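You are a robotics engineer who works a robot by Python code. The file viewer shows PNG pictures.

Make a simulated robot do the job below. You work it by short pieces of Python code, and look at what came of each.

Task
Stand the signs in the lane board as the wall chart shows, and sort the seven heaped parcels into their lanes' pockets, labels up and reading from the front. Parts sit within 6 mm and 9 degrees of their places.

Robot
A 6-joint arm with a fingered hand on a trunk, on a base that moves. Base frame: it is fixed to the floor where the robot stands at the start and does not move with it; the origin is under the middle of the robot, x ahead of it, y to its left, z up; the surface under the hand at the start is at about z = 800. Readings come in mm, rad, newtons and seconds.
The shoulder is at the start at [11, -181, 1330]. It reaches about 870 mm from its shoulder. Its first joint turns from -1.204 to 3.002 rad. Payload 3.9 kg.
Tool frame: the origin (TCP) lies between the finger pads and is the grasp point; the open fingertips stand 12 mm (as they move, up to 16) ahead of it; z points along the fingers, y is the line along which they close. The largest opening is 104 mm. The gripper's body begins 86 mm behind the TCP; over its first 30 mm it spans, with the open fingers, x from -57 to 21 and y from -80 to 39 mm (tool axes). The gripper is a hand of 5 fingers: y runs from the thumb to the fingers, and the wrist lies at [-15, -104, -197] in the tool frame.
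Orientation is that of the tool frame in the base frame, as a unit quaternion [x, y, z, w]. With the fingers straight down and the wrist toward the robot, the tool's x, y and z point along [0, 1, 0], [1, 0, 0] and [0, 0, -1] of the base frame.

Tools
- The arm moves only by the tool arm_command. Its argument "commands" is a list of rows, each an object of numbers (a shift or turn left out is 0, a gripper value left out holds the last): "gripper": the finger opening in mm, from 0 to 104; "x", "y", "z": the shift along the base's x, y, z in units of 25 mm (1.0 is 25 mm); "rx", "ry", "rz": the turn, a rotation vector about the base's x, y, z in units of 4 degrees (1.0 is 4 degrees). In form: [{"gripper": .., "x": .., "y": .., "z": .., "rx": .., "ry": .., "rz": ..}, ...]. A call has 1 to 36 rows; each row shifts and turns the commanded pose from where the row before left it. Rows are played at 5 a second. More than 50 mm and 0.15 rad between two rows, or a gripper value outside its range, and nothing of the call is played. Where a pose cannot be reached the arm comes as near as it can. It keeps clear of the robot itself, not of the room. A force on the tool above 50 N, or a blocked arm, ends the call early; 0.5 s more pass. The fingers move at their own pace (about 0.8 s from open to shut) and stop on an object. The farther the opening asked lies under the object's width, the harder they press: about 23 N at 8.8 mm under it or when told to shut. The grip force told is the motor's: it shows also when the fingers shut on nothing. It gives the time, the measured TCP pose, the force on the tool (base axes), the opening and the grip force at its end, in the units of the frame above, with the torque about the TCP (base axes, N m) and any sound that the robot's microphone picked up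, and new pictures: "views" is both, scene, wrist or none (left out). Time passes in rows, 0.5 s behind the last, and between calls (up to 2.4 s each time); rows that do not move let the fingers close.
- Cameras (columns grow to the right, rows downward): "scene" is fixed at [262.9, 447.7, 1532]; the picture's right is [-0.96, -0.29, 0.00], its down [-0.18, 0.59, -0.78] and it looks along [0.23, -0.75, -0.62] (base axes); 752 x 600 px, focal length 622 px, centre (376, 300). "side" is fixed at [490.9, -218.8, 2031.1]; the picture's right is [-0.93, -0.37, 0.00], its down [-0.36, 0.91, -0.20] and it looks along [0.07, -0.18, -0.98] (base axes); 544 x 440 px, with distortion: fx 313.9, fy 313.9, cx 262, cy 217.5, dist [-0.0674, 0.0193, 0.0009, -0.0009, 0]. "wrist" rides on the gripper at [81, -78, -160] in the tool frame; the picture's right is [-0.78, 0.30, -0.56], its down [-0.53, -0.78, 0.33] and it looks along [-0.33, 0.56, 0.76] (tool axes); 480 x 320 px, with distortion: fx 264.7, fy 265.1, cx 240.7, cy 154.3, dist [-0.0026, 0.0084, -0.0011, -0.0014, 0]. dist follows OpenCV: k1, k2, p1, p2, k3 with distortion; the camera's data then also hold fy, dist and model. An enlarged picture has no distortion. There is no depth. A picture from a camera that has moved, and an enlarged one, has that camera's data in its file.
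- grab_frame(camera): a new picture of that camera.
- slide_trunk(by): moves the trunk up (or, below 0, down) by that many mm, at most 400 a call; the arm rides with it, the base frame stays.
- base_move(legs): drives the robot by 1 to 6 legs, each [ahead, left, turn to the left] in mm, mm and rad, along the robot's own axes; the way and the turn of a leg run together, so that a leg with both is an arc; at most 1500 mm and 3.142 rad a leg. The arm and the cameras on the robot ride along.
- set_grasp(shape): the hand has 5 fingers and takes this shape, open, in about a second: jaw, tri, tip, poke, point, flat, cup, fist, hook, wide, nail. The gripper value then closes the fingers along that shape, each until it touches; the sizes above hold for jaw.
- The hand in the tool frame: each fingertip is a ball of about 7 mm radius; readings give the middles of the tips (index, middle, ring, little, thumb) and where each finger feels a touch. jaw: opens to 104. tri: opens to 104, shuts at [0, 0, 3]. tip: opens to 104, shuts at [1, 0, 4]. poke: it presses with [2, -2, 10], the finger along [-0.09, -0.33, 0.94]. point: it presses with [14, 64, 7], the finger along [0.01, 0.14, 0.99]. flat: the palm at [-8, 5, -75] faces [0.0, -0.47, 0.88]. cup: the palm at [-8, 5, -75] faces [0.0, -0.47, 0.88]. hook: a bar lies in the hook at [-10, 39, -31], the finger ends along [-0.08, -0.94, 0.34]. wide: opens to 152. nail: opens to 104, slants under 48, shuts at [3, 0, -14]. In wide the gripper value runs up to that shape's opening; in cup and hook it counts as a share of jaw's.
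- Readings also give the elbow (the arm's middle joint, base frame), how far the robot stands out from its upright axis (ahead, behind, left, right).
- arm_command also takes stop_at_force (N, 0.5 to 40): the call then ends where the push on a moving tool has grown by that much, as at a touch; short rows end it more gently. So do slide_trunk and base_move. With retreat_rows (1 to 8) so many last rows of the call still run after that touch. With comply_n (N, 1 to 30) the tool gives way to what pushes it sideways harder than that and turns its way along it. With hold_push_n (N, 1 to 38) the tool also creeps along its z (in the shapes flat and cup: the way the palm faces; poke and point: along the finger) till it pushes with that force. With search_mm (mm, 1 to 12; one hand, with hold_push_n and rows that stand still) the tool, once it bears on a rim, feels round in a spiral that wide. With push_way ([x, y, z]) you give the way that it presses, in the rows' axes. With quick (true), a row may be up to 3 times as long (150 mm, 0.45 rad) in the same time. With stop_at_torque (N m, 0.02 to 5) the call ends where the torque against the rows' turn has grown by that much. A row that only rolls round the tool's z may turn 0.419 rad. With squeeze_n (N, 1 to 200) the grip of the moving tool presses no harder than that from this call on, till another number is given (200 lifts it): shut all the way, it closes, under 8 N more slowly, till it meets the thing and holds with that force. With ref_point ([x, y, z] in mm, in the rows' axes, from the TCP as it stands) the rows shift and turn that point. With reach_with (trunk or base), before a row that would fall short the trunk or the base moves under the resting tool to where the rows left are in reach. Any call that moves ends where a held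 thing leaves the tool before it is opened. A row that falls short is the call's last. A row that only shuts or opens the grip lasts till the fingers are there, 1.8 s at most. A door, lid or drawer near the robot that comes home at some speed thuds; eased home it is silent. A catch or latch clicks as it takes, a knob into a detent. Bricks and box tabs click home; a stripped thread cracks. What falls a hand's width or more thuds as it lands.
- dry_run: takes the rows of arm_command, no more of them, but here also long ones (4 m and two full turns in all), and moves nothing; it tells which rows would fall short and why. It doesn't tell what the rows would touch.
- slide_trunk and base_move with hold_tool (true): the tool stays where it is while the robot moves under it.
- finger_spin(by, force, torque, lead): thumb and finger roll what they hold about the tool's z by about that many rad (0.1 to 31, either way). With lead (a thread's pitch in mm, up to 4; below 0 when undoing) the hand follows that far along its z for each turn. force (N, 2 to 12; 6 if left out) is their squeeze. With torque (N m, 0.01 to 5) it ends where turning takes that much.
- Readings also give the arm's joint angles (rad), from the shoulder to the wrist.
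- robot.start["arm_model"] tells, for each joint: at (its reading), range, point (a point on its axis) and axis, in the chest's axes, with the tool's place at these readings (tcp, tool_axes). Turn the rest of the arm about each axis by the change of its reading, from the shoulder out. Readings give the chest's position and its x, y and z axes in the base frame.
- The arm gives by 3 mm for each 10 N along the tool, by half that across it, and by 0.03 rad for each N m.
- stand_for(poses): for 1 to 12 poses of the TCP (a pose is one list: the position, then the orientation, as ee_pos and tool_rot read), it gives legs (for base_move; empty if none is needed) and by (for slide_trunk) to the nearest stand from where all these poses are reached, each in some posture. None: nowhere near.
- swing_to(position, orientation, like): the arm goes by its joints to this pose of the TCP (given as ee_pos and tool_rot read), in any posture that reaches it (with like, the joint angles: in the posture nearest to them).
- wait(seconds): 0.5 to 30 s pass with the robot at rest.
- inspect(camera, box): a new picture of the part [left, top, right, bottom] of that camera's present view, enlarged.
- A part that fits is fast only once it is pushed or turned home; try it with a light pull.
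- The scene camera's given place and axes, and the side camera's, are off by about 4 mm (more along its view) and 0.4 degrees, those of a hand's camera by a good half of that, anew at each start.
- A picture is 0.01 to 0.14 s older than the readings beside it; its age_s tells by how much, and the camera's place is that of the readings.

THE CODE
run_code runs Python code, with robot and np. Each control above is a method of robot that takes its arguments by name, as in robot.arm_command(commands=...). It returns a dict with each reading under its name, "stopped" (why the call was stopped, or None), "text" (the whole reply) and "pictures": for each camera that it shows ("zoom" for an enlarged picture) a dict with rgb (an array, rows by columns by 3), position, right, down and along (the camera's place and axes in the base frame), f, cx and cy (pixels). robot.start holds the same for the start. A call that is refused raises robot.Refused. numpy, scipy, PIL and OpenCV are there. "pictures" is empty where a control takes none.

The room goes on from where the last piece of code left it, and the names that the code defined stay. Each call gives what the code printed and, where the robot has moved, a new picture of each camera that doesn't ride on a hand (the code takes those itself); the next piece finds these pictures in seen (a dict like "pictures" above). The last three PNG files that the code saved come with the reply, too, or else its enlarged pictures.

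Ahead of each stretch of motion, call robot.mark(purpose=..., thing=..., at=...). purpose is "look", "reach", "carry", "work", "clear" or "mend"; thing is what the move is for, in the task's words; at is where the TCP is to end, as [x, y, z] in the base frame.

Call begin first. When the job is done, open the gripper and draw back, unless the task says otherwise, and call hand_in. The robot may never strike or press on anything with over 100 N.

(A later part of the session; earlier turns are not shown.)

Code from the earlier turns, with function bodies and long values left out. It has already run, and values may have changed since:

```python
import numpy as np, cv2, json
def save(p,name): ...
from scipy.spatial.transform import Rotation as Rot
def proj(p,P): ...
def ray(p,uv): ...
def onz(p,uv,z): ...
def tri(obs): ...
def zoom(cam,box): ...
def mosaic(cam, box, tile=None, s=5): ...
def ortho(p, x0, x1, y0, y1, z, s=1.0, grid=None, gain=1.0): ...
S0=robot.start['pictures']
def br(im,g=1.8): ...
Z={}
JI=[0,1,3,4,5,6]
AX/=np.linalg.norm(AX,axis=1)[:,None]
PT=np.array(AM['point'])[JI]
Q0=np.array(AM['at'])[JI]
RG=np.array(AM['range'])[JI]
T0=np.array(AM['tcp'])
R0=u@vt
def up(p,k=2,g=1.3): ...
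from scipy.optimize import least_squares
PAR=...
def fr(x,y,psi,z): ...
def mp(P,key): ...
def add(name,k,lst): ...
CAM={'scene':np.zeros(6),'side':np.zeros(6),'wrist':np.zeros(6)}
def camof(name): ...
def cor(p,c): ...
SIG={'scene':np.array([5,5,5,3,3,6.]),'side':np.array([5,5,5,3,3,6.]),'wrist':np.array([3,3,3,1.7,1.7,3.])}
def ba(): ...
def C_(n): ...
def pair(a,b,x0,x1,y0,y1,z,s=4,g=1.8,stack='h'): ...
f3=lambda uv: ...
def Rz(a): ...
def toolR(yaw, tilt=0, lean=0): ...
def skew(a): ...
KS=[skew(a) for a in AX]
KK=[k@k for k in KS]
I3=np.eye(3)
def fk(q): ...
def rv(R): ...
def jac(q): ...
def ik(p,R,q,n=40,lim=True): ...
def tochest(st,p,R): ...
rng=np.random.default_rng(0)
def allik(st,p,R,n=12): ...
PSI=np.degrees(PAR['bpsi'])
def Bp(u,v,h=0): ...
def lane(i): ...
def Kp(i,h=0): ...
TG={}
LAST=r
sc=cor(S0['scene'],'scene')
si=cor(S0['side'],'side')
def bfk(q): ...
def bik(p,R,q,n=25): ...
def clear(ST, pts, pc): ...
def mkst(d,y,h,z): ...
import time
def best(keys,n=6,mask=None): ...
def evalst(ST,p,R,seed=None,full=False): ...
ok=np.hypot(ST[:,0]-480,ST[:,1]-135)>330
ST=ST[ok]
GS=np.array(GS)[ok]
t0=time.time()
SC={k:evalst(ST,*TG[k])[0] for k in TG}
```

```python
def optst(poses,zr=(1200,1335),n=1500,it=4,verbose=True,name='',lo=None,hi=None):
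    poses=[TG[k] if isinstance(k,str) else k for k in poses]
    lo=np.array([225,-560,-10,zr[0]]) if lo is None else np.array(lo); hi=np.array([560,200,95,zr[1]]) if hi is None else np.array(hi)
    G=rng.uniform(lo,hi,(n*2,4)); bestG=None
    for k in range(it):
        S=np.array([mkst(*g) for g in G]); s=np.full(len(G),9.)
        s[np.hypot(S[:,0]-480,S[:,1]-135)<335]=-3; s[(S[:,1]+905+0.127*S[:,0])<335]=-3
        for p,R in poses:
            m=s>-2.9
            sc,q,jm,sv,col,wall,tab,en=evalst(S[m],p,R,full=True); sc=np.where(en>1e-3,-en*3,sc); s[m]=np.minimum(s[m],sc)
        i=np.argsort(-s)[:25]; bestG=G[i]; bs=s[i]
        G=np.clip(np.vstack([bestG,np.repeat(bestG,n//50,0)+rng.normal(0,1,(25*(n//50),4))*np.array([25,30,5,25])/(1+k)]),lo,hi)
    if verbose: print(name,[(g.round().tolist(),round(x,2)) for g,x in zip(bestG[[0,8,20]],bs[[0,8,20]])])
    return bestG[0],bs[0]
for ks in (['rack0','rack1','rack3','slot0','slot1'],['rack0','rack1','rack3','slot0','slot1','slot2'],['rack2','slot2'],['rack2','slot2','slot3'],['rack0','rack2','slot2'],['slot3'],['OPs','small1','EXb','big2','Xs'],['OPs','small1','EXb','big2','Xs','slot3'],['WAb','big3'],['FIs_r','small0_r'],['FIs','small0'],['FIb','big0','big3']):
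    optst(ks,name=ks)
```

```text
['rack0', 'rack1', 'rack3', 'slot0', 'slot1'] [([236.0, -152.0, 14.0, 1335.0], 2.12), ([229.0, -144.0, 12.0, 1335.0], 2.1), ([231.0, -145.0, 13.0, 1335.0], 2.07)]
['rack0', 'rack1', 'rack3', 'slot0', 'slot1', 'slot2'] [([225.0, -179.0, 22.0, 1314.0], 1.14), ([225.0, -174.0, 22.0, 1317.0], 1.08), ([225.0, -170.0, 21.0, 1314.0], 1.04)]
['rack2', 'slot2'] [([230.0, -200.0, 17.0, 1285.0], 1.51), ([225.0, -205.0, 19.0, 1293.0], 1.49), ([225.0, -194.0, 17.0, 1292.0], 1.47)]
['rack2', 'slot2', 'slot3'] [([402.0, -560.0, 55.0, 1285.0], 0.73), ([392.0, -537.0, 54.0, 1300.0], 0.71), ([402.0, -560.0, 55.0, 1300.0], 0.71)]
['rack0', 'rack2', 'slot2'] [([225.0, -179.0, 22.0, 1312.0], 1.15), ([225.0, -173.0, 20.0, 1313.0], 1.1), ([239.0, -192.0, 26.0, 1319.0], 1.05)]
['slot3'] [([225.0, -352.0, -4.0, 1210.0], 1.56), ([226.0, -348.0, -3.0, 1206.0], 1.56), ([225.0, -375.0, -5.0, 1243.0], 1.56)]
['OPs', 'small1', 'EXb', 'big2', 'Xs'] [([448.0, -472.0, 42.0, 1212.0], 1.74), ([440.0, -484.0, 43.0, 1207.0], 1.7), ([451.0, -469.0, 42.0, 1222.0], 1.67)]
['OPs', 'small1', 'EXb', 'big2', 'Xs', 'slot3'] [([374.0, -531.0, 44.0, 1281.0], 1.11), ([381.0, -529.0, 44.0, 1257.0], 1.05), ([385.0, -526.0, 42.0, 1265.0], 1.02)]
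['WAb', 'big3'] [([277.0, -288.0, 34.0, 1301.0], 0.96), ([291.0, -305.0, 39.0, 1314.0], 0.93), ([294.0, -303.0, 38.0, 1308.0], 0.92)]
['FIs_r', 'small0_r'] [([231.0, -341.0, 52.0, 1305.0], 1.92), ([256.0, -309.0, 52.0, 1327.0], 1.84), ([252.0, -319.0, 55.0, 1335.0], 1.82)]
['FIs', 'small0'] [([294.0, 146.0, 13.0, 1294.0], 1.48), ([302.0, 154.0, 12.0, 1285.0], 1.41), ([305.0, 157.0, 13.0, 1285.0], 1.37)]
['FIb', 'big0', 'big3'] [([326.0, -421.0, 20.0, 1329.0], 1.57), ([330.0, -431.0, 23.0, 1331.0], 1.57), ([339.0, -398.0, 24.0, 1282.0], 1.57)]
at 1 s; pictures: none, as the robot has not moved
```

```python
V_=np.array([np.cos(PAR['bpsi']),np.sin(PAR['bpsi']),0]); U_=np.array([V_[1],-V_[0],0]); K_=np.array([0,0,1.])
for i in range(4):
    TG['rack%dup'%i]=(Kp(i,50+68)+25*V_,toolR(PSI)); TG['rack%dm'%i]=(Kp(i,50+30),toolR(PSI)); TG['slot%dup'%i]=(Bp(lane(i),PAR['vh'],52+35),toolR(PSI))
ks=['rack0','rack0m','rack0up','rack1up','rack3','slot0','slot1','slot2','slot2up']
g,s=optst(ks,zr=(1200,1350),name=ks)
def show(g,ks):
    S=np.array([mkst(*g)]); print('stand',S.round())
    for k in ks:
        sc,q,jm,sv,col,wall,tab,en=evalst(S,*(TG[k] if isinstance(k,str) else k),full=True); print(' ',k if isinstance(k,str) else '',sc.round(2),q[0].round(2),'jm %.2f sv %.2f col %.0f wall %.0f tab %.0f en %.3f'%(jm[0],sv[0],col[0],wall[0],tab[0],en[0]))
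show(g,ks)
ks2=['rack0','rack0m','rack0up','rack1up','rack3','slot0','slot1','slot1up']
g2,s=optst(ks2,zr=(1200,1350),name=ks2); show(g2,ks2)
def quat(R): return Rot.from_matrix(R).as_quat().tolist()
r=robot.stand_for(poses=[list(map(float,TG[k][0]))+quat(TG[k][1]) for k in ks]); print(r['text'])
r=robot.stand_for(poses=[list(map(float,TG[k][0]))+quat(TG[k][1]) for k in ks+['slot3']]); print(r['text'])
```

```text
['rack0', 'rack0m', 'rack0up', 'rack1up', 'rack3', 'slot0', 'slot1', 'slot2', 'slot2up'] [([367.0, -339.0, 47.0, 1308.0], 0.72), ([323.0, -282.0, 44.0, 1338.0], 0.67), ([369.0, -333.0, 47.0, 1303.0], 0.65)]
stand [[   3. -339.   47. 1308.]]
  rack0 [0.81] [-0.56  0.12  2.25 -0.45 -1.35  1.06] jm 0.26 sv 0.32 col 16 wall 256 tab 147 en 0.000
  rack0m [1.] [-0.55  0.14  2.34 -0.43 -1.45  1.02] jm 0.17 sv 0.27 col 20 wall 256 tab 149 en 0.000
  rack0up [0.91] [-0.5   0.34  2.42 -0.28 -1.62  1.11] jm 0.09 sv 0.19 col 53 wall 236 tab 156 en 0.000
  rack1up [1.1] [-0.5   0.65  2.35 -0.07 -1.59  1.34] jm 0.16 sv 0.14 col 103 wall 202 tab 200 en 0.000
  rack3 [2.2] [-0.39  0.64  2.   -0.03 -1.32  1.3 ] jm 0.51 sv 0.29 col 99 wall 224 tab 164 en 0.000
  slot0 [2.05] [ 0.41  0.7   0.92  0.23 -0.93  0.7 ] jm 0.89 sv 0.27 col 114 wall 381 tab 169 en 0.000
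  slot1 [1.59] [ 0.02  0.99  1.02  0.63 -0.76  0.71] jm 0.99 sv 0.21 col 152 wall 266 tab 169 en 0.000
  slot2 [0.74] [-0.13  1.14  0.75  1.2  -0.54  0.26] jm 0.71 sv 0.10 col 173 wall 184 tab 169 en 0.000
  slot2up [0.72] [-0.43  1.3   0.93  1.31 -0.46  0.48] jm 0.72 sv 0.09 col 195 wall 184 tab 204 en 0.000
['rack0', 'rack0m', 'rack0up', 'rack1up', 'rack3', 'slot0', 'slot1', 'slot1up'] [([337.0, -260.0, 38.0, 1350.0], 1.37), ([353.0, -294.0, 43.0, 1350.0], 1.35), ([373.0, -371.0, 54.0, 1350.0], 1.33)]
stand [[  44. -260.   38. 1350.]]
  rack0 [1.45] [-0.72  0.16  2.18 -0.44 -1.08  1.07] jm 0.34 sv 0.36 col 29 wall 286 tab 164 en 0.000
  rack0m [1.74] [-0.74  0.18  2.28 -0.41 -1.17  1.04] jm 0.23 sv 0.30 col 35 wall 278 tab 194 en 0.000
  rack0up [1.37] [-0.71  0.37  2.38 -0.29 -1.32  1.13] jm 0.14 sv 0.21 col 67 wall 249 tab 226 en 0.000
  rack1up [1.38] [-0.66  0.61  2.3  -0.14 -1.32  1.28] jm 0.21 sv 0.18 col 102 wall 226 tab 232 en 0.000
  rack3 [2.73] [-0.46  0.56  1.94 -0.09 -1.11  1.18] jm 0.57 sv 0.35 col 88 wall 267 tab 164 en 0.000
  slot0 [2.11] [ 0.39  0.62  0.89  0.23 -0.83  0.58] jm 0.86 sv 0.27 col 101 wall 421 tab 169 en 0.000
  slot1 [1.44] [ 0.19  0.85  0.85  0.64 -0.68  0.4 ] jm 0.82 sv 0.19 col 134 wall 329 tab 169 en 0.000
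  slot1up [1.65] [ 0.09  0.94  1.02  0.67 -0.75  0.51] jm 0.99 sv 0.21 col 145 wall 308 tab 204 en 0.000
legs: [[0.0, -300.0, 0.0], [0.0, 0.0, 0.524]]
by: -400.0
legs: None
by: None
at 1 s; pictures: scene, side
```

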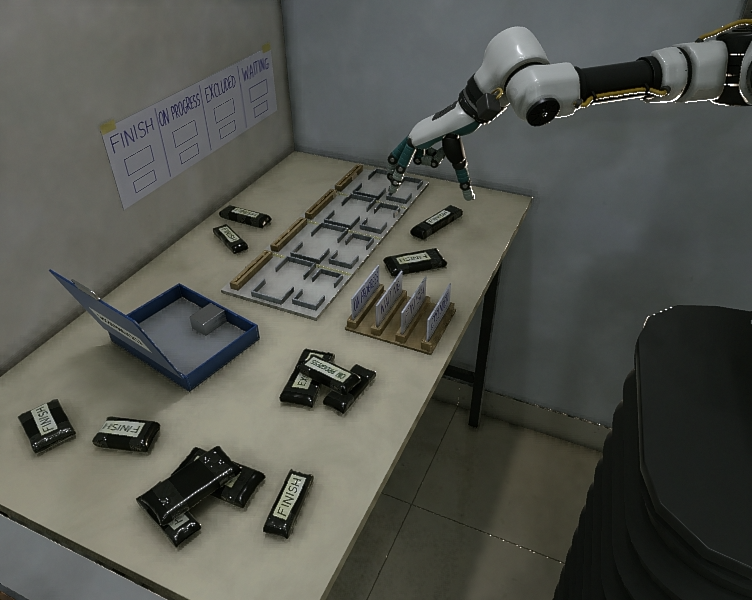

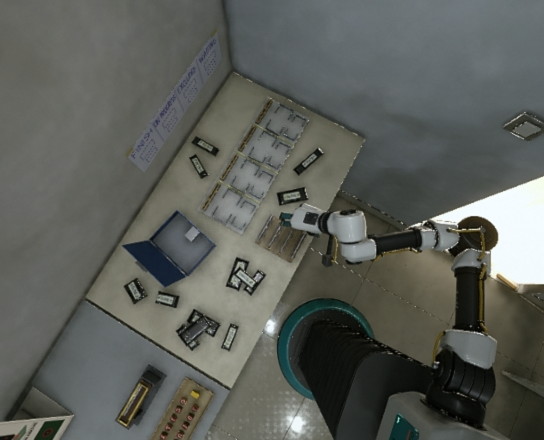

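```python
ks=['rack1','rack1m','rack1up','rack3','slot0','slot1','slot2','slot2up']
g,s=optst(ks,zr=(1200,1345),name=ks,it=5); show(g,ks)
g,s=optst(ks,zr=(1325,1333),name=ks,it=5); show(g,ks)
g0=((416)/1.008,0,0,1329); show(g0,['rack0','rack0m','rack0up','rack1','rack1up'])
ks=['rack2','rack2m','rack3','slot0','slot1','slot2','slot2up']
g,s=optst(ks,zr=(1200,1345),name=ks,it=5); show(g,ks)
```

```text
['rack1', 'rack1m', 'rack1up', 'rack3', 'slot0', 'slot1', 'slot2', 'slot2up'] [([336.0, -300.0, 37.0, 1296.0], 1.02), ([363.0, -323.0, 37.0, 1257.0], 1.0), ([316.0, -285.0, 37.0, 1321.0], 0.98)]
stand [[  39. -300.   37. 1296.]]
  rack1 [1.14] [-0.48  0.16  2.25 -0.34 -1.35  0.89] jm 0.26 sv 0.31 col 23 wall 293 tab 129 en 0.000
  rack1m [1.4] [-0.46  0.19  2.34 -0.32 -1.45  0.86] jm 0.18 sv 0.26 col 28 wall 292 tab 128 en 0.000
  rack1up [1.16] [-0.38  0.36  2.4  -0.19 -1.61  0.94] jm 0.12 sv 0.19 col 54 wall 272 tab 135 en 0.000
  rack3 [2.35] [-0.31  0.46  2.06 -0.1  -1.35  1.01] jm 0.45 sv 0.32 col 68 wall 270 tab 141 en 0.000
  slot0 [2.58] [ 0.45  0.57  1.05  0.16 -1.02  0.6 ] jm 0.97 sv 0.34 col 96 wall 393 tab 169 en 0.000
  slot1 [2.] [ 0.17  0.88  1.11  0.54 -0.87  0.56] jm 1.08 sv 0.26 col 137 wall 281 tab 169 en 0.000
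  slot2 [1.02] [ 0.07  1.07  0.84  1.02 -0.67  0.19] jm 0.80 sv 0.13 col 164 wall 184 tab 169 en 0.000
  slot2up [1.03] [-0.09  1.19  0.99  1.09 -0.66  0.34] jm 0.95 sv 0.13 col 180 wall 184 tab 204 en 0.000
['rack1', 'rack1m', 'rack1up', 'rack3', 'slot0', 'slot1', 'slot2', 'slot2up'] [([305.0, -274.0, 35.0, 1325.0], 1.02), ([303.0, -276.0, 36.0, 1333.0], 1.0), ([320.0, -296.0, 38.0, 1325.0], 0.99)]
stand [[  74. -274.   35. 1325.]]
  rack1 [1.12] [-0.62  0.14  2.23 -0.39 -1.18  0.93] jm 0.29 sv 0.33 col 22 wall 299 tab 164 en 0.000
  rack1m [1.37] [-0.61  0.16  2.33 -0.36 -1.28  0.9 ] jm 0.19 sv 0.28 col 27 wall 294 tab 176 en 0.000
  rack1up [1.09] [-0.56  0.34  2.4  -0.24 -1.44  0.97] jm 0.11 sv 0.20 col 55 wall 269 tab 182 en 0.000
  rack3 [2.56] [-0.44  0.44  2.07 -0.15 -1.23  1.04] jm 0.45 sv 0.33 col 67 wall 274 tab 164 en 0.000
  slot0 [2.81] [ 0.3   0.58  1.16  0.19 -0.99  0.65] jm 0.99 sv 0.38 col 93 wall 386 tab 169 en 0.000
  slot1 [2.02] [ 0.02  0.89  1.17  0.56 -0.78  0.62] jm 1.14 sv 0.26 col 137 wall 279 tab 169 en 0.000
  slot2 [1.02] [-0.04  1.07  0.86  1.1  -0.58  0.16] jm 0.82 sv 0.13 col 163 wall 184 tab 169 en 0.000
  slot2up [1.03] [-0.24  1.19  1.02  1.15 -0.55  0.35] jm 0.91 sv 0.13 col 180 wall 184 tab 204 en 0.000
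stand [[   0.    0.    0. 1329.]]
  rack0 [2.73] [-0.18  0.56  1.84  0.36 -1.    0.33] jm 0.67 sv 0.40 col 85 wall 476 tab 164 en 0.000
  rack0m [2.69] [-0.19  0.63  1.92  0.39 -1.06  0.39] jm 0.59 sv 0.35 col 96 wall 458 tab 194 en 0.000
  rack0up [2.49] [-0.09  0.66  1.94  0.45 -1.17  0.39] jm 0.57 sv 0.32 col 101 wall 453 tab 204 en 0.000
  rack1 [2.73] [ 0.    0.49  1.69  0.37 -1.04  0.22] jm 0.83 sv 0.44 col 73 wall 483 tab 164 en 0.000
  rack1up [3.06] [ 0.1   0.55  1.77  0.42 -1.21  0.25] jm 0.75 sv 0.40 col 84 wall 483 tab 190 en 0.000
['rack2', 'rack2m', 'rack3', 'slot0', 'slot1', 'slot2', 'slot2up'] [([225.0, -204.0, 19.0, 1319.0], 1.41), ([231.0, -204.0, 19.0, 1314.0], 1.39), ([225.0, -203.0, 20.0, 1323.0], 1.37)]
stand [[ 163. -204.   19. 1319.]]
  rack2 [1.41] [-0.62  0.16  2.27 -0.24 -1.11  0.65] jm 0.24 sv 0.31 col 28 wall 371 tab 164 en 0.000
  rack2m [1.46] [-0.62  0.19  2.37 -0.22 -1.21  0.65] jm 0.15 sv 0.25 col 35 wall 363 tab 175 en 0.000
  rack3 [2.09] [-0.5   0.27  2.19 -0.16 -1.16  0.69] jm 0.32 sv 0.32 col 42 wall 359 tab 158 en 0.000
  slot0 [2.81] [ 0.27  0.42  1.39  0.14 -1.08  0.45] jm 0.82 sv 0.48 col 65 wall 423 tab 169 en 0.000
  slot1 [2.58] [ 0.1   0.76  1.33  0.52 -0.89  0.4 ] jm 1.11 sv 0.34 col 117 wall 316 tab 169 en 0.000
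  slot2 [1.41] [ 0.14  0.96  0.97  1.   -0.72 -0.03] jm 0.93 sv 0.18 col 148 wall 184 tab 169 en 0.000
  slot2up [1.48] [ 0.04  1.05  1.1   1.03 -0.74  0.09] jm 1.07 sv 0.19 col 161 wall 184 tab 204 en 0.000
at 1 s; pictures: none, as the robot has not moved
```

```python
from scipy.ndimage import map_coordinates, gaussian_filter
def boxedges(c,R,h):
    E=[]
    for a in range(3):
        b,d=(a+1)%3,(a+2)%3
        for s1 in (-1,1):
            for s2 in (-1,1):
                o=np.zeros(3); o[b]=s1*h[b]; o[d]=s2*h[d]; e=np.zeros(3); e[a]=h[a]
                E.append((c+R@(o-e),c+R@(o+e)))
    return E
INRACK={0:True,1:True,2:True,3:True}; INSLOT={}; EXTRA=[]
def model(P,parts=('board','rack')):
    E=[];BX=[]
    def frm(x,y,psi,z):
        R=np.array([[np.sin(psi),np.cos(psi),0],[-np.cos(psi),np.sin(psi),0],[0,0,1]]); return np.array([x,y,z]),R
    def box(F,u0,u1,v0,v1,h0,h1,edges=True):
        c=F[0]+F[1]@np.array([(u0+u1)/2,(v0+v1)/2,(h0+h1)/2]); h=np.abs([(u1-u0)/2,(v1-v0)/2,(h1-h0)/2]); BX.append((c,F[1],h))
        if edges: E.extend(boxedges(c,F[1],h))
    def poly(F,pts,hs):
        for h in hs:
            for a,b in zip(pts,pts[1:]+pts[:1]): E.append((F[0]+F[1]@np.array([*a,h]),F[0]+F[1]@np.array([*b,h])))
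    if 'board' in parts:
        F=frm(P['bx'],P['by'],P['bpsi'],P['zt']+P['hb']); box(F,0,P['Lb'],0,P['Wb'],-P['hb'],0)
        for i in range(4):
            uc=P['Lb']/2+(i-1.5)*P['pitch']; v=P['vh']
            box(F,uc-P['Lh']/2,uc+P['Lh']/2,v-P['Wh']/2,v+P['Wh']/2,0,P['Hh'])
            a,b=P['Ls']/2,P['Ws']/2; poly(F,[(uc-a,v-b),(uc+a,v-b),(uc+a,v+b),(uc-a,v+b)],[P['Hh']])
            if i in INSLOT: box(F,uc-P['Lc']/2,uc+P['Lc']/2,v-P['Tc']/2,v+P['Tc']/2,0,P['Hc'],False)
            for v,L,W,g in ((P['vb'],P['Lbo'],P['Wbo'],P['gb']),(P['vs'],P['Lso'],P['Wso'],P['gs'])):
                t=P['t']
                for s in (-1,1):
                    a,b,g2=s*L/2,W/2,s*g/2; ai=a-s*t
                    box(F,uc+a,uc+ai,v-b,v+b,0,P['Hp'],False); box(F,uc+a,uc+g2,v-b,v-b+t,0,P['Hp'],False); box(F,uc+a,uc+g2,v+b-t,v+b,0,P['Hp'],False)
                    pts=[(uc+g2,v-b),(uc+a,v-b),(uc+a,v+b),(uc+g2,v+b),(uc+g2,v+b-t),(uc+ai,v+b-t),(uc+ai,v-b+t),(uc+g2,v-b+t)]
                    poly(F,pts,[0,P['Hp']])
                    for q in pts: E.append((F[0]+F[1]@np.array([*q,0]),F[0]+F[1]@np.array([*q,P['Hp']])))
    if 'rack' in parts:
        F=frm(P['rx'],P['ry'],P['rpsi'],P['zt']+P['hr']); box(F,0,P['Lr'],0,P['Wr'],-P['hr'],0); uc=P['Lr']/2
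        for i in range(4):
            v=P['Wr']/2+(i-1.5)*P['rp']; box(F,uc-P['Lh']/2,uc+P['Lh']/2,v-P['Wh']/2,v+P['Wh']/2,0,P['Hh'])
            if INRACK[i]: box(F,uc-P['Lc']/2,uc+P['Lc']/2,v-P['Tc']/2,v+P['Tc']/2,0,P['Hc'])
            else: a,b=P['Ls']/2,P['Ws']/2; poly(F,[(uc-a,v-b),(uc+a,v-b),(uc+a,v+b),(uc-a,v+b)],[P['Hh']])
    return np.array(E),BX
def visible(o,X,BX,eps=0.2):
    vis=np.ones(len(X),bool); D=o-X
    for c,R,h in BX:
        x=(X-c)@R; d=D@R; d=np.where(np.abs(d)<1e-9,1e-9,d); hh=np.maximum(h-eps,0.01)
        t1=(-hh-x)/d; t2=(hh-x)/d; tn=np.minimum(t1,t2).max(1); tf=np.maximum(t1,t2).min(1)
        vis&=~((tn<tf)&(tf>0)&(tn<1))
    return vis
def samples(p,E,BX,step=7,mask=None):
    H,W=p['rgb'].shape[:2]; idx=[];ts=[]
    dep=(E-p['position'])@p['along']; a=proj(p,E[:,0]); b=proj(p,E[:,1]); L=np.linalg.norm(a-b,axis=1)
    for i in np.where((dep.min(1)>20)&(L>9))[0]:
        n=int(min(L[i]/step,150))+1; t=(np.arange(n)+.5)/n; t=(3+t*(L[i]-6))/L[i]; idx+=[i]*n; ts+=list(t)
    idx=np.array(idx,int); ts=np.array(ts); X=E[idx,0]+ts[:,None]*(E[idx,1]-E[idx,0]); uv=proj(p,X)
    m=(uv[:,0]>4)&(uv[:,0]<W-5)&(uv[:,1]>4)&(uv[:,1]<H-5); idx,ts,X,uv=idx[m],ts[m],X[m],uv[m]
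    m=visible(p['position'],X,BX)
    if mask is not None: m&=~mask[uv[:,1].astype(int),uv[:,0].astype(int)]
    idx,ts,X,uv=idx[m],ts[m],X[m],uv[m]
    T=proj(p,X+0.01*(E[idx,1]-E[idx,0]))-uv; T/=np.linalg.norm(T,axis=1)[:,None]
    return idx,ts,uv,T
def grads(p):
    if 'g' not in p:
        im=np.sqrt(p['rgb'].astype(np.float32)+8); p['g']=[(gaussian_filter(im[...,c],0.9,order=(0,1)),gaussian_filter(im[...,c],0.9,order=(1,0))) for c in range(3)]
    return p['g']
def resp(p,uv,N):
    g=grads(p); s=0; co=[uv[...,1],uv[...,0]]
    for gx,gy in g: s=s+(map_coordinates(gx,co,order=1)*N[...,0]+map_coordinates(gy,co,order=1)*N[...,1])**2
    return np.sqrt(s)
def match(p,uv,T,r=3,thr=0.12):
    N=np.stack([-T[:,1],T[:,0]],1); d=np.arange(-r,r+.01,.5)
    pr=sum(resp(p,uv[:,None]+d[None,:,None]*N[:,None]+k*T[:,None],N[:,None]) for k in (-2,0,2))/3
    pk=(pr[:,1:-1]>pr[:,:-2])&(pr[:,1:-1]>=pr[:,2:]); sc=np.where(pk,pr[:,1:-1]*np.exp(-(d[1:-1]/(r*1.0))**2),0); j=sc.argmax(1)+1; ii=np.arange(len(uv))
    a,b,c=pr[ii,j-1],pr[ii,j],pr[ii,j+1]; off=d[j]+0.25*(a-c)/(a-2*b+c-1e-9); ok=(sc.max(1)>0)&(b>thr)
    return uv+off[:,None]*N,N,ok,b
def coarse(p,uv,T,r=12):
    N=np.stack([-T[:,1],T[:,0]],1); k=max(1,len(uv)//500); uv=uv[::k];N=N[::k]
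    sh=np.array([(x,y) for x in np.arange(-r,r+.1,1.) for y in np.arange(-r,r+.1,1.)])
    s=np.minimum(resp(p,uv[None]+sh[:,None],N[None]),0.7).mean(1); return sh[s.argmax()],s.max()
def overlay(p,E,BX,k=2,g=1.3,col=(255,0,0),im=None,step=3):
    if im is None: im=up(p,k,g).copy()
    idx,ts,uv,T=samples(p,E,BX,step)
    for u in (uv+.5)*k-.5: cv2.circle(im,(int(round(u[0])),int(round(u[1]))),1 if k>2 else 0,col,-1)
    return im
Z['sc_b2']=zoom('scene',[260,195,385,295]); Z['si_b2']=zoom('side',[210,130,300,203])
VIEWS=['sc_b1','sc_b2','sc_b4','sc_rk','si_b1','si_b2','si_b4','si_rk','w0_rk','w0_b1']
for n in VIEWS: grads(Z[n])
def edgeba(views,keys,iters=3,r=3,prior=None):
    for it in range(iters):
        E,BX=model(PAR); D={}
        for n in views:
            p=C_(n); idx,ts,uv,T=samples(p,E,BX,9); q,N,ok,b=match(p,uv,T,r); D[n]=(idx[ok],ts[ok],q[ok],N[ok])
        def unp(x): P=dict(PAR); P.update(zip(keys,x[:len(keys)])); return P,{c:x[len(keys)+6*i:len(keys)+6*i+6] for i,c in enumerate(CAM)}
        def res(x):
            P,C=unp(x); E,_=model(P); out=[]
            for n in views:
                idx,ts,q,N=D[n]; X=E[idx,0]+ts[:,None]*(E[idx,1]-E[idx,0]); out.append(((proj(cor(Z[n],C[camof(n)]),X)-q)*N).sum(1))
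            e=np.concatenate(out); e=np.sign(e)*np.sqrt(np.log1p((e/0.6)**2))*0.35
            return np.concatenate([e]+[C[c]/SIG[c] for c in C])
        x0=np.concatenate([[PAR[k] for k in keys]]+list(CAM.values()))
        s=least_squares(res,x0,x_scale='jac',max_nfev=12); P,C=unp(s.x); PAR.update(P); CAM.update(C)
    print({k:round(PAR[k],4 if 'psi' in k else 1) for k in keys}); print({c:v.round(1) for c,v in CAM.items()},[len(D[n][0]) for n in views])
KEYS=[k for k in PAR if not k.startswith(('cu','cv'))]
t0=time.time(); edgeba(VIEWS,KEYS); print(time.time()-t0)
E,BX=model(PAR); save(overlay(C_('sc_b1'),E,BX),'a.png'); save(overlay(C_('w0_rk'),E,BX,3),'b.png')
```

```text
{'bx': 622.4, 'by': -350.8, 'bpsi': -0.1329, 'zt': 801.6, 'hb': 8.2, 'Lb': 579.1, 'Wb': 208.6, 'pitch': 144.4, 'vh': 184.4, 'Lh': 124.2, 'Wh': 17.6, 'Hh': 14.7, 'Ls': 114.4, 'Ws': 5.7, 'vb': 109.8, 'Lbo': 132.3, 'Wbo': 66.6, 't': 2.9, 'Hp': 11.5, 'gb': 40.5, 'vs': 35.1, 'Lso': 110.4, 'Wso': 50.6, 'gs': 40.5, 'rx': 403.0, 'ry': -320.8, 'rpsi': -0.1324, 'hr': 4.9, 'Lr': 132.5, 'Wr': 164.6, 'rp': 46.8, 'Lc': 111.2, 'Tc': 2.9, 'Hc': 61.5}
{'scene': array([ 9. , -4.5,  6.9,  1.8,  4.8,  6.2]), 'side': array([-1.5,  5.9, -5.4, -1.7, -0.5,  0.3]), 'wrist': array([-1.8, -0.1,  2.2,  1.2, -0.4, -2.9])} [1189, 1675, 1394, 1152, 1041, 1110, 825, 740, 679, 769]
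17.213090181350708
at 1 s; pictures: a.png, b.png
```

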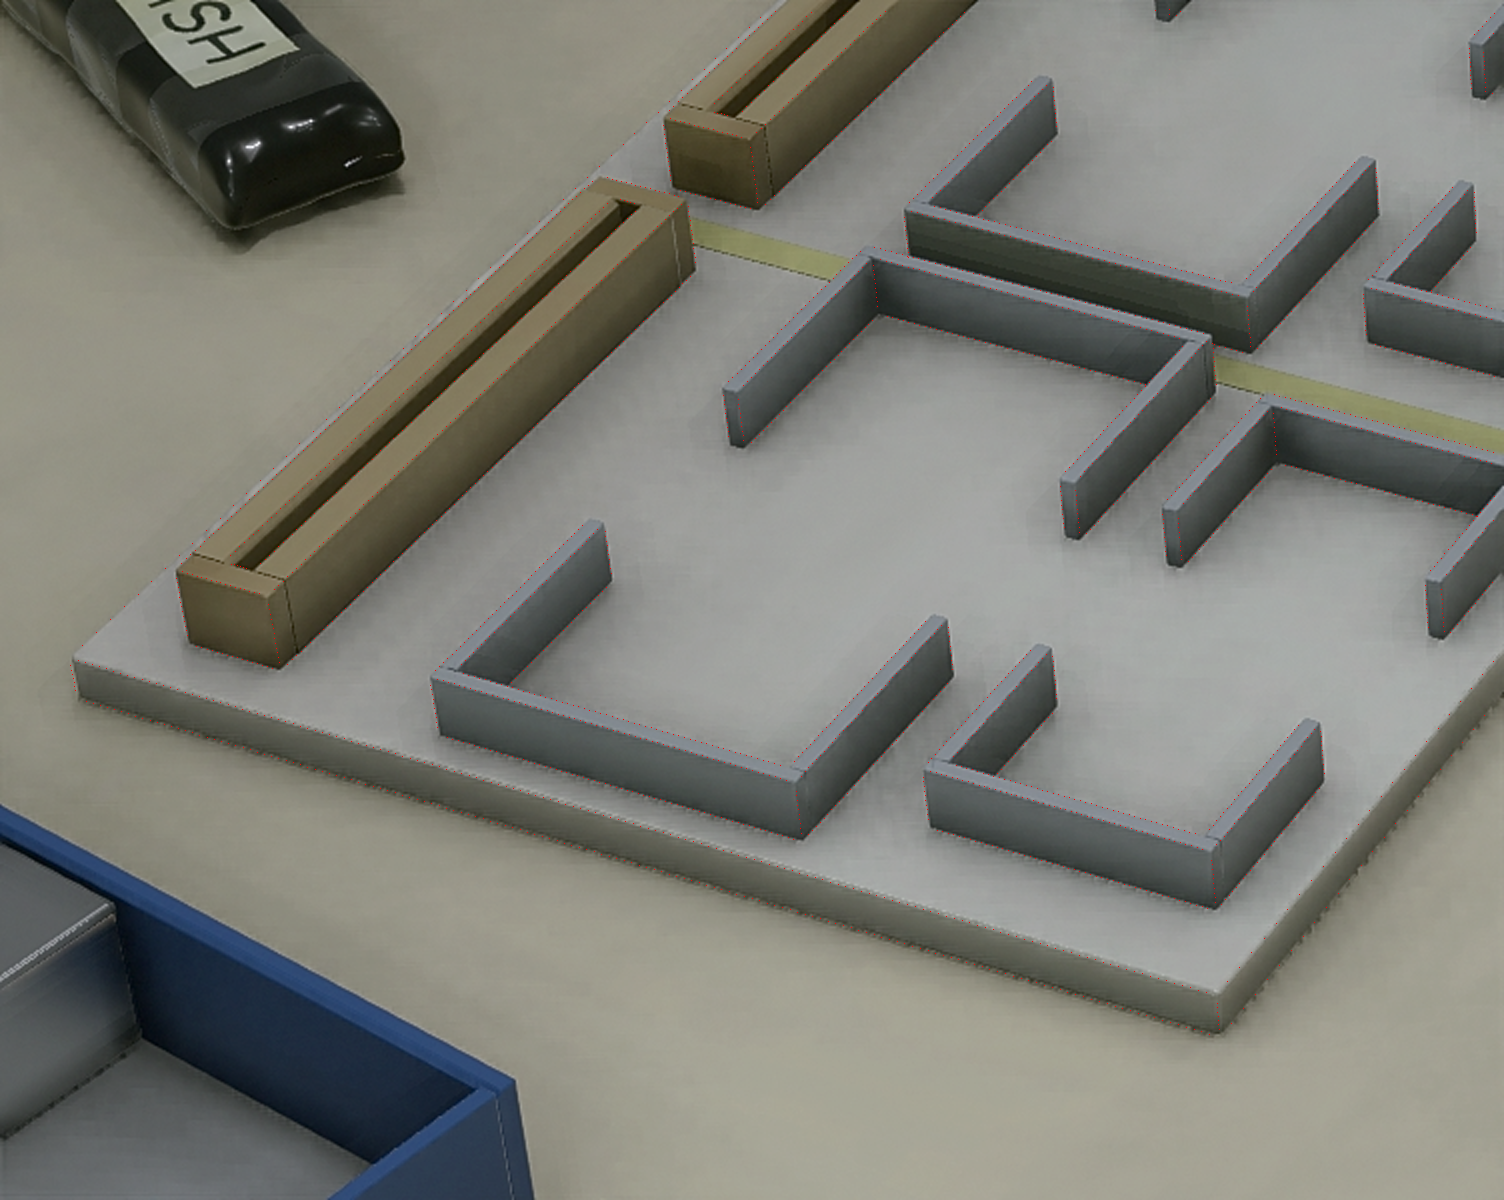

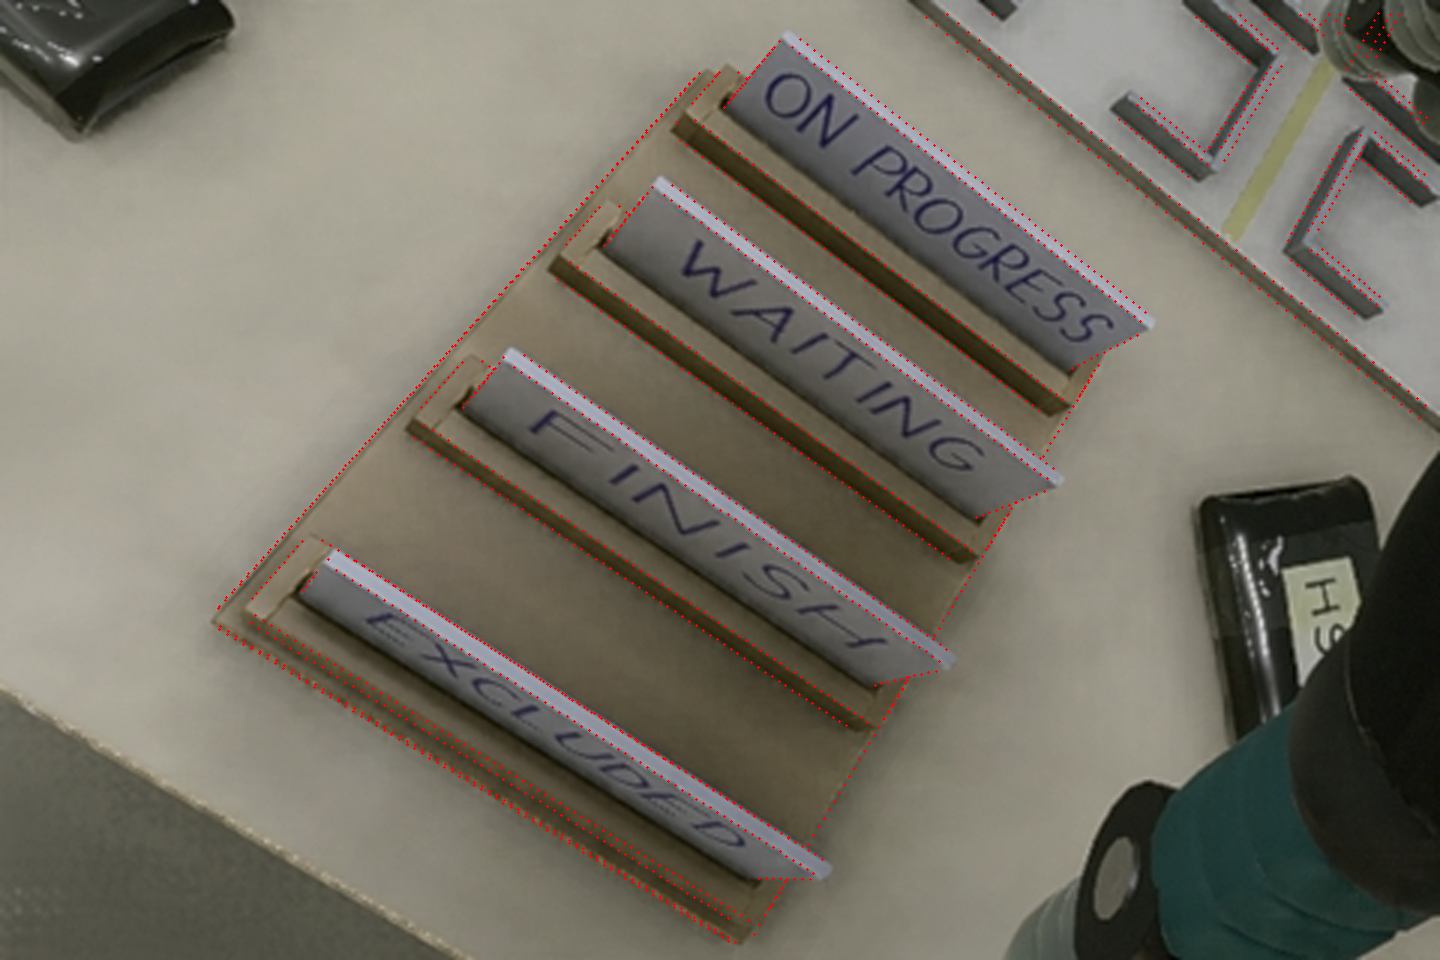

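```python
from scipy.spatial.transform import Slerp
def pose(r=None):
    r=r or LAST; return np.array(r['ee_pos'],float),Rot.from_quat(r['tool_rot']).as_matrix()
def qnow(): return np.array(LAST['joint angles'])[JI]
def dense(wps,blend):
    # wps: list of (p,R); corners rounded by quadratic Bezier over 'blend' mm
    Rs=[Rot.from_matrix(w[1]) for w in wps]; Ps=[np.asarray(w[0],float) for w in wps]
    L=[max(np.linalg.norm(Ps[i+1]-Ps[i]),300*(Rs[i+1]*Rs[i].inv()).magnitude(),1e-6) for i in range(len(wps)-1)]
    def mix(a,b,t): return (a[0]+(b[0]-a[0])*t,Rot.from_rotvec((b[1]*a[1].inv()).as_rotvec()*t)*a[1])
    W=list(zip(Ps,Rs)); out=[W[0]]; cur=W[0]
    bl=blend if isinstance(blend,(list,tuple)) else [blend]*len(wps)
    for i in range(1,len(W)):
        if i<len(W)-1:
            b=bl[i-1]; a=mix(W[i],W[i-1],min(b/L[i-1],0.5)); c=mix(W[i],W[i+1],min(b/L[i],0.5))
        else: a=W[i]
        n=int(L[i-1]/4)+2; out+=[mix(cur,a,t) for t in np.linspace(0,1,n)[1:]]
        if i<len(W)-1: out+=[mix(mix(a,W[i],t),mix(W[i],c,t),t) for t in np.linspace(0,1,14)[1:]]; cur=c
    return out
def plan(wps,v=42,acc=16,blend=40,vend=None,start=None,w=0.125):
    D=dense([start or pose()]+list(wps),blend); P=np.array([d[0] for d in D]); R=Rot.concatenate([d[1] for d in D])
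    ds=np.maximum(np.linalg.norm(np.diff(P,axis=0),axis=1),(R[1:]*R[:-1].inv()).magnitude()*42/w)+1e-7; s=np.r_[0,np.cumsum(ds)]; S=s[-1]
    de=vend or acc
    for n in range(1,200):
        k=np.arange(n); st=np.minimum.reduce([np.full(n,float(v)),acc*(k+1.),de*(n-k*1.)])
        if st.sum()>=S: break
    ss=np.clip(np.cumsum(st)*S/st.sum(),0,S); Pi=np.stack([np.interp(ss,s,P[:,j]) for j in range(3)],1); Ri=Slerp(s,R)(ss)
    return [(P[0],R[0].as_matrix())]+[(p,r.as_matrix()) for p,r in zip(Pi,Ri)]
def rows_of(path,grip=None):
    rows=[]
    for i,((p0,R0_),(p1,R1)) in enumerate(zip(path[:-1],path[1:])):
        d=(p1-p0)/25; w=np.degrees(Rot.from_matrix(R1@R0_.T).as_rotvec())/4
        row=dict(x=float(d[0]),y=float(d[1]),z=float(d[2]),rx=float(w[0]),ry=float(w[1]),rz=float(w[2]))
        if grip is not None:
            g=grip(i,len(path)-1,p1) if callable(grip) else grip
            if g is not None: row['gripper']=float(g)
        rows.append(row)
    return rows
def stand():
    c=np.array(LAST['chest position']); A=np.array(LAST['chest axes']); h=np.degrees(np.arctan2(A[0,1],A[0,0])); b=c-Rz(h)@np.array([-29,-4,0]); return np.array([b[0],b[1],h,c[2]])
def track(path,st=None,q=None,verbose=True):
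    st=stand() if st is None else np.array(st,float); q=qnow() if q is None else q; out=[];Q=[q]
    for p,R in path:
        pc,Rc=tochest(st,p,R); q,e,sv=ik(pc,Rc,q); pp,_,pts,_=fk(q); col,wall,tab=clear(st[None],pts[None],pp[None]); Q.append(q)
        out.append((e,sv,np.minimum(q-RG[:,0],RG[:,1]-q).min(),col[0],wall[0],tab[0]))
    o=np.array(out); dq=np.abs(np.diff(Q[1:],axis=0)).max() if len(Q)>2 else 0
    if verbose: print('track n=%d err %.3f sv %.2f jm %.2f col %.0f wall %.0f tab %.0f dq %.2f'%(len(path)-1,o[:,0].max(),*o[:,1:].min(0),dq),'q end',q.round(2))
    return q,o
LOG=[]
def brief(r):
    p,R=pose(r); y=np.degrees(np.arctan2(R[1,1],R[0,1]))
    print('t',r['t'],'pos',p,'yaw %.1f'%y,'z',R[:,2].round(3),'F',r['wrist_force'],'M',r['moment'],'w',r['width'],'grip',r['finger_force'],'chest z',r['chest position'][2],'STOP '+str(r['stopped']) if r['stopped'] else '')
    extra=[l for l in r['text'].split('\n') if l.split(':')[0] not in ('t','ee_pos','tool_rot','wrist_force','moment','width','finger_force','shape','fingertips','joint angles','elbow','trunk travel left (down, up)','robot x, y, heading','stands out','chest position','chest axes')]
    if extra: print('  ',extra)
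def cmd(rows,**kw):
    global LAST
    for i in range(0,len(rows),36):
        r=robot.arm_command(commands=rows[i:i+36],**kw); LAST=r; LOG.append({k:v for k,v in r.items() if k!='pictures'})
        if r['stopped']: break
    brief(r); return r
def go(wps,grip=None,v=42,acc=16,blend=40,vend=None,dry=False,start=None,**kw):
    path=plan(wps,v,acc,blend,vend,start); q,o=track(path); rows=rows_of(path,grip)
    if dry: print(robot.dry_run(commands=rows[:36])['text']); return
    assert o[:,0].max()<2e-3,'model says out of reach'
    r=cmd(rows,**kw); p,R=pose(); print('   miss',(p-path[-1][0]).round(1),np.degrees(rv(R@path[-1][1].T)).round(2)); return r
def mark(purpose,thing,at): robot.mark(purpose=purpose,thing=thing,at=[round(float(x),1) for x in at])
def upd():
    global PSI,V_,U_
    PSI=np.degrees(PAR['bpsi']); V_=np.array([np.cos(PAR['bpsi']),np.sin(PAR['bpsi']),0]); U_=np.array([V_[1],-V_[0],0])
upd()
mark('reach','EXCLUDED sign',Kp(0,50))
go([(Kp(0,90),toolR(PSI))],grip=26,dry=True)
go([(Kp(0,90),toolR(PSI))],grip=26); print(LAST['text'])
save(up(robot.grab_frame(camera='wrist')['pictures']['wrist'],2),'a.png')
```

```text
track n=6 err 0.000 sv 0.02 jm 0.40 col 100 wall 334 tab 203 dq 0.17 q end [-0.19  0.65  1.96  0.4  -1.08  0.41]
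every row is in reach
fingertips at the last pose, as now bent (base frame): [[466.0, -386.0, 895.0], [464.0, -404.0, 894.0], [396.0, -411.0, 948.0], [393.0, -422.0, 954.0], [348.0, -380.0, 896.0]]
track n=6 err 0.000 sv 0.02 jm 0.40 col 100 wall 334 tab 203 dq 0.17 q end [-0.19  0.65  1.96  0.4  -1.08  0.41]
t 3.5 pos [ 406.9 -389.1  898.7] yaw -7.5 z [-0.001  0.002 -1.   ] F [0.9, 0.1, -0.8] M [0.03, 0.01, -0.02] w 24.7 grip 0.0 chest z 1329.1 
   ["joints allow a turn about the tool's z of: [1.92, -1.92]"]
   miss [ 0.7 -1.1  2.1] [0.09 0.08 0.07]
t: 3.5
ee_pos: [406.9, -389.1, 898.7]
tool_rot: [0.752, 0.659, 0.0, -0.001]
wrist_force: [0.9, 0.1, -0.8]
moment: [0.03, 0.01, -0.02]
width: 24.7
finger_force: 0.0
shape: tri
fingertips: [[9.0, 20.4, 3.7], [-7.9, 19.0, 4.0], [-25.0, -6.9, -55.8], [-35.4, -8.1, -61.1], [-0.8, -21.1, 2.9]]
joint angles: [-0.188, 0.658, 0.0, 1.976, 0.4, -1.108, 0.421]
elbow: [-8.5, -383.8, 1069.7]
joints allow a turn about the tool's z of: [1.92, -1.92]
trunk travel left (down, up): [-432.0, 25.0]
robot x, y, heading: [-2.2, 4.6, 0.002]
stands out: [464.0, 284.0, 284.0, 461.0]
chest position: [-28.5, -4.2, 1329.1]
chest axes: [[1.0, 0.0, -0.0021], [0.0, 1.0, 0.0033], [0.0021, -0.0033, 1.0]]
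at 3 s; pictures: scene, side, a.png
```

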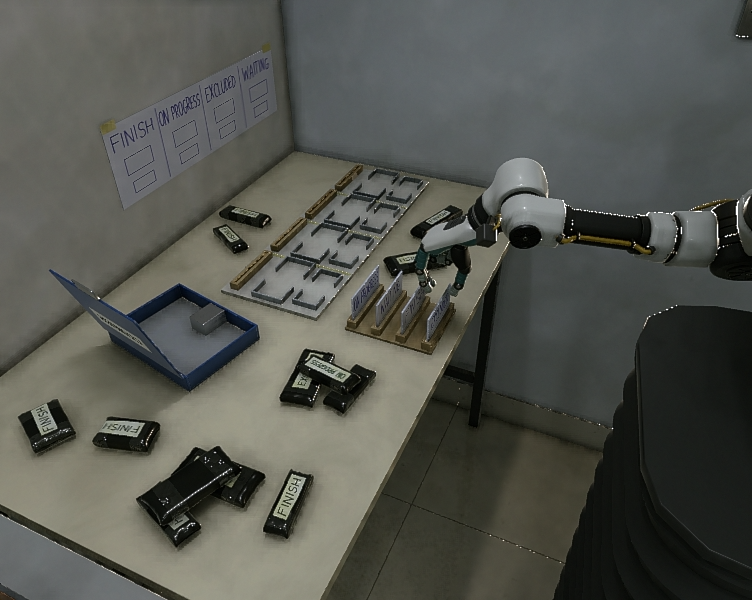

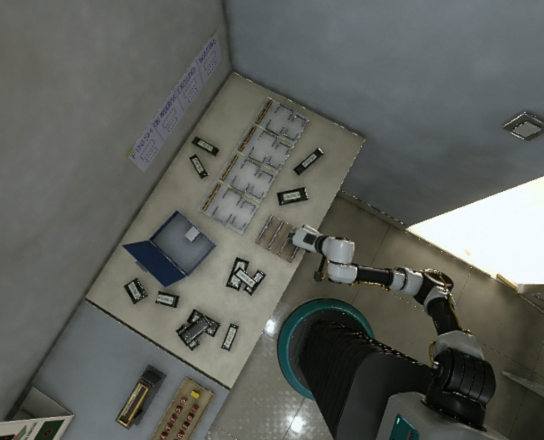

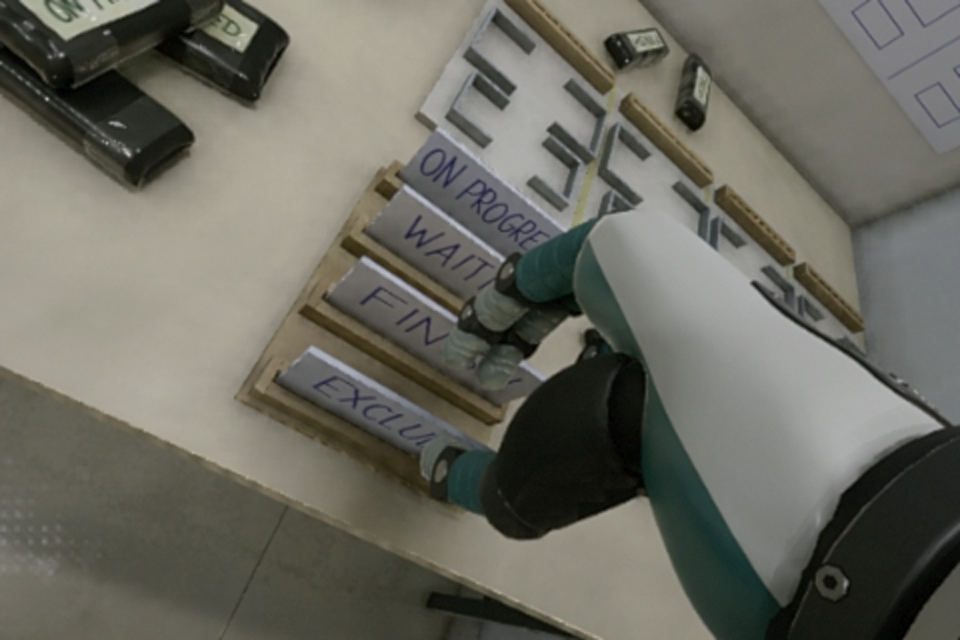

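```python
W0=S0['wrist']
HANDPOLY=np.array([(480,320),(330,320),(320,275),(255,280),(200,262),(195,215),(212,165),(215,120),(250,95),(300,88),(340,95),(400,140),(480,190)],float)
def wmask(p):
    if 'mask' not in p:
        q=(HANDPOLY-[W0['cx'],W0['cy']])/W0['f']*p['f']+[p['cx'],p['cy']]; m=np.zeros(p['rgb'].shape[:2],np.uint8); cv2.fillPoly(m,[q.round().astype(np.int32)],1); p['mask']=m>0
    return p['mask']
def wz(name,box): 
    Z[name]=zoom('wrist',box); grads(Z[name]); wmask(Z[name]); Z[name]['tcp']=pose(); return Z[name]
wz('w1_rk',[100,110,280,260]); wz('w1_b',[180,0,360,125])
Z['sc_t1']=zoom('scene',[375,235,500,335]); Z['si_t1']=zoom('side',[255,200,345,273])
def tips(r=None):
    r=r or LAST; p,R=pose(r); return p+np.array(r['fingertips'])@R.T
def drawtips(im,p,k,T=None):
    for X in (tips() if T is None else T)[[0,1,4]]:
        u=(proj(p,X)+.5)*k-.5; rr=7*p['f']*k/((X-p['position'])@p['along']); cv2.circle(im,(int(u[0]),int(u[1])),int(rr),(0,255,0),1)
    return im
E,BX=model(PAR)
save(drawtips(overlay(C_('w1_rk'),E,BX,3),C_('w1_rk'),3),'a.png'); save(drawtips(overlay(C_('sc_t1'),E,BX,2),C_('sc_t1'),2),'b.png'); save(drawtips(overlay(C_('si_t1'),E,BX,2),C_('si_t1'),2),'c.png')
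```

```text
at 3 s; pictures: a.png, b.png, c.png
```

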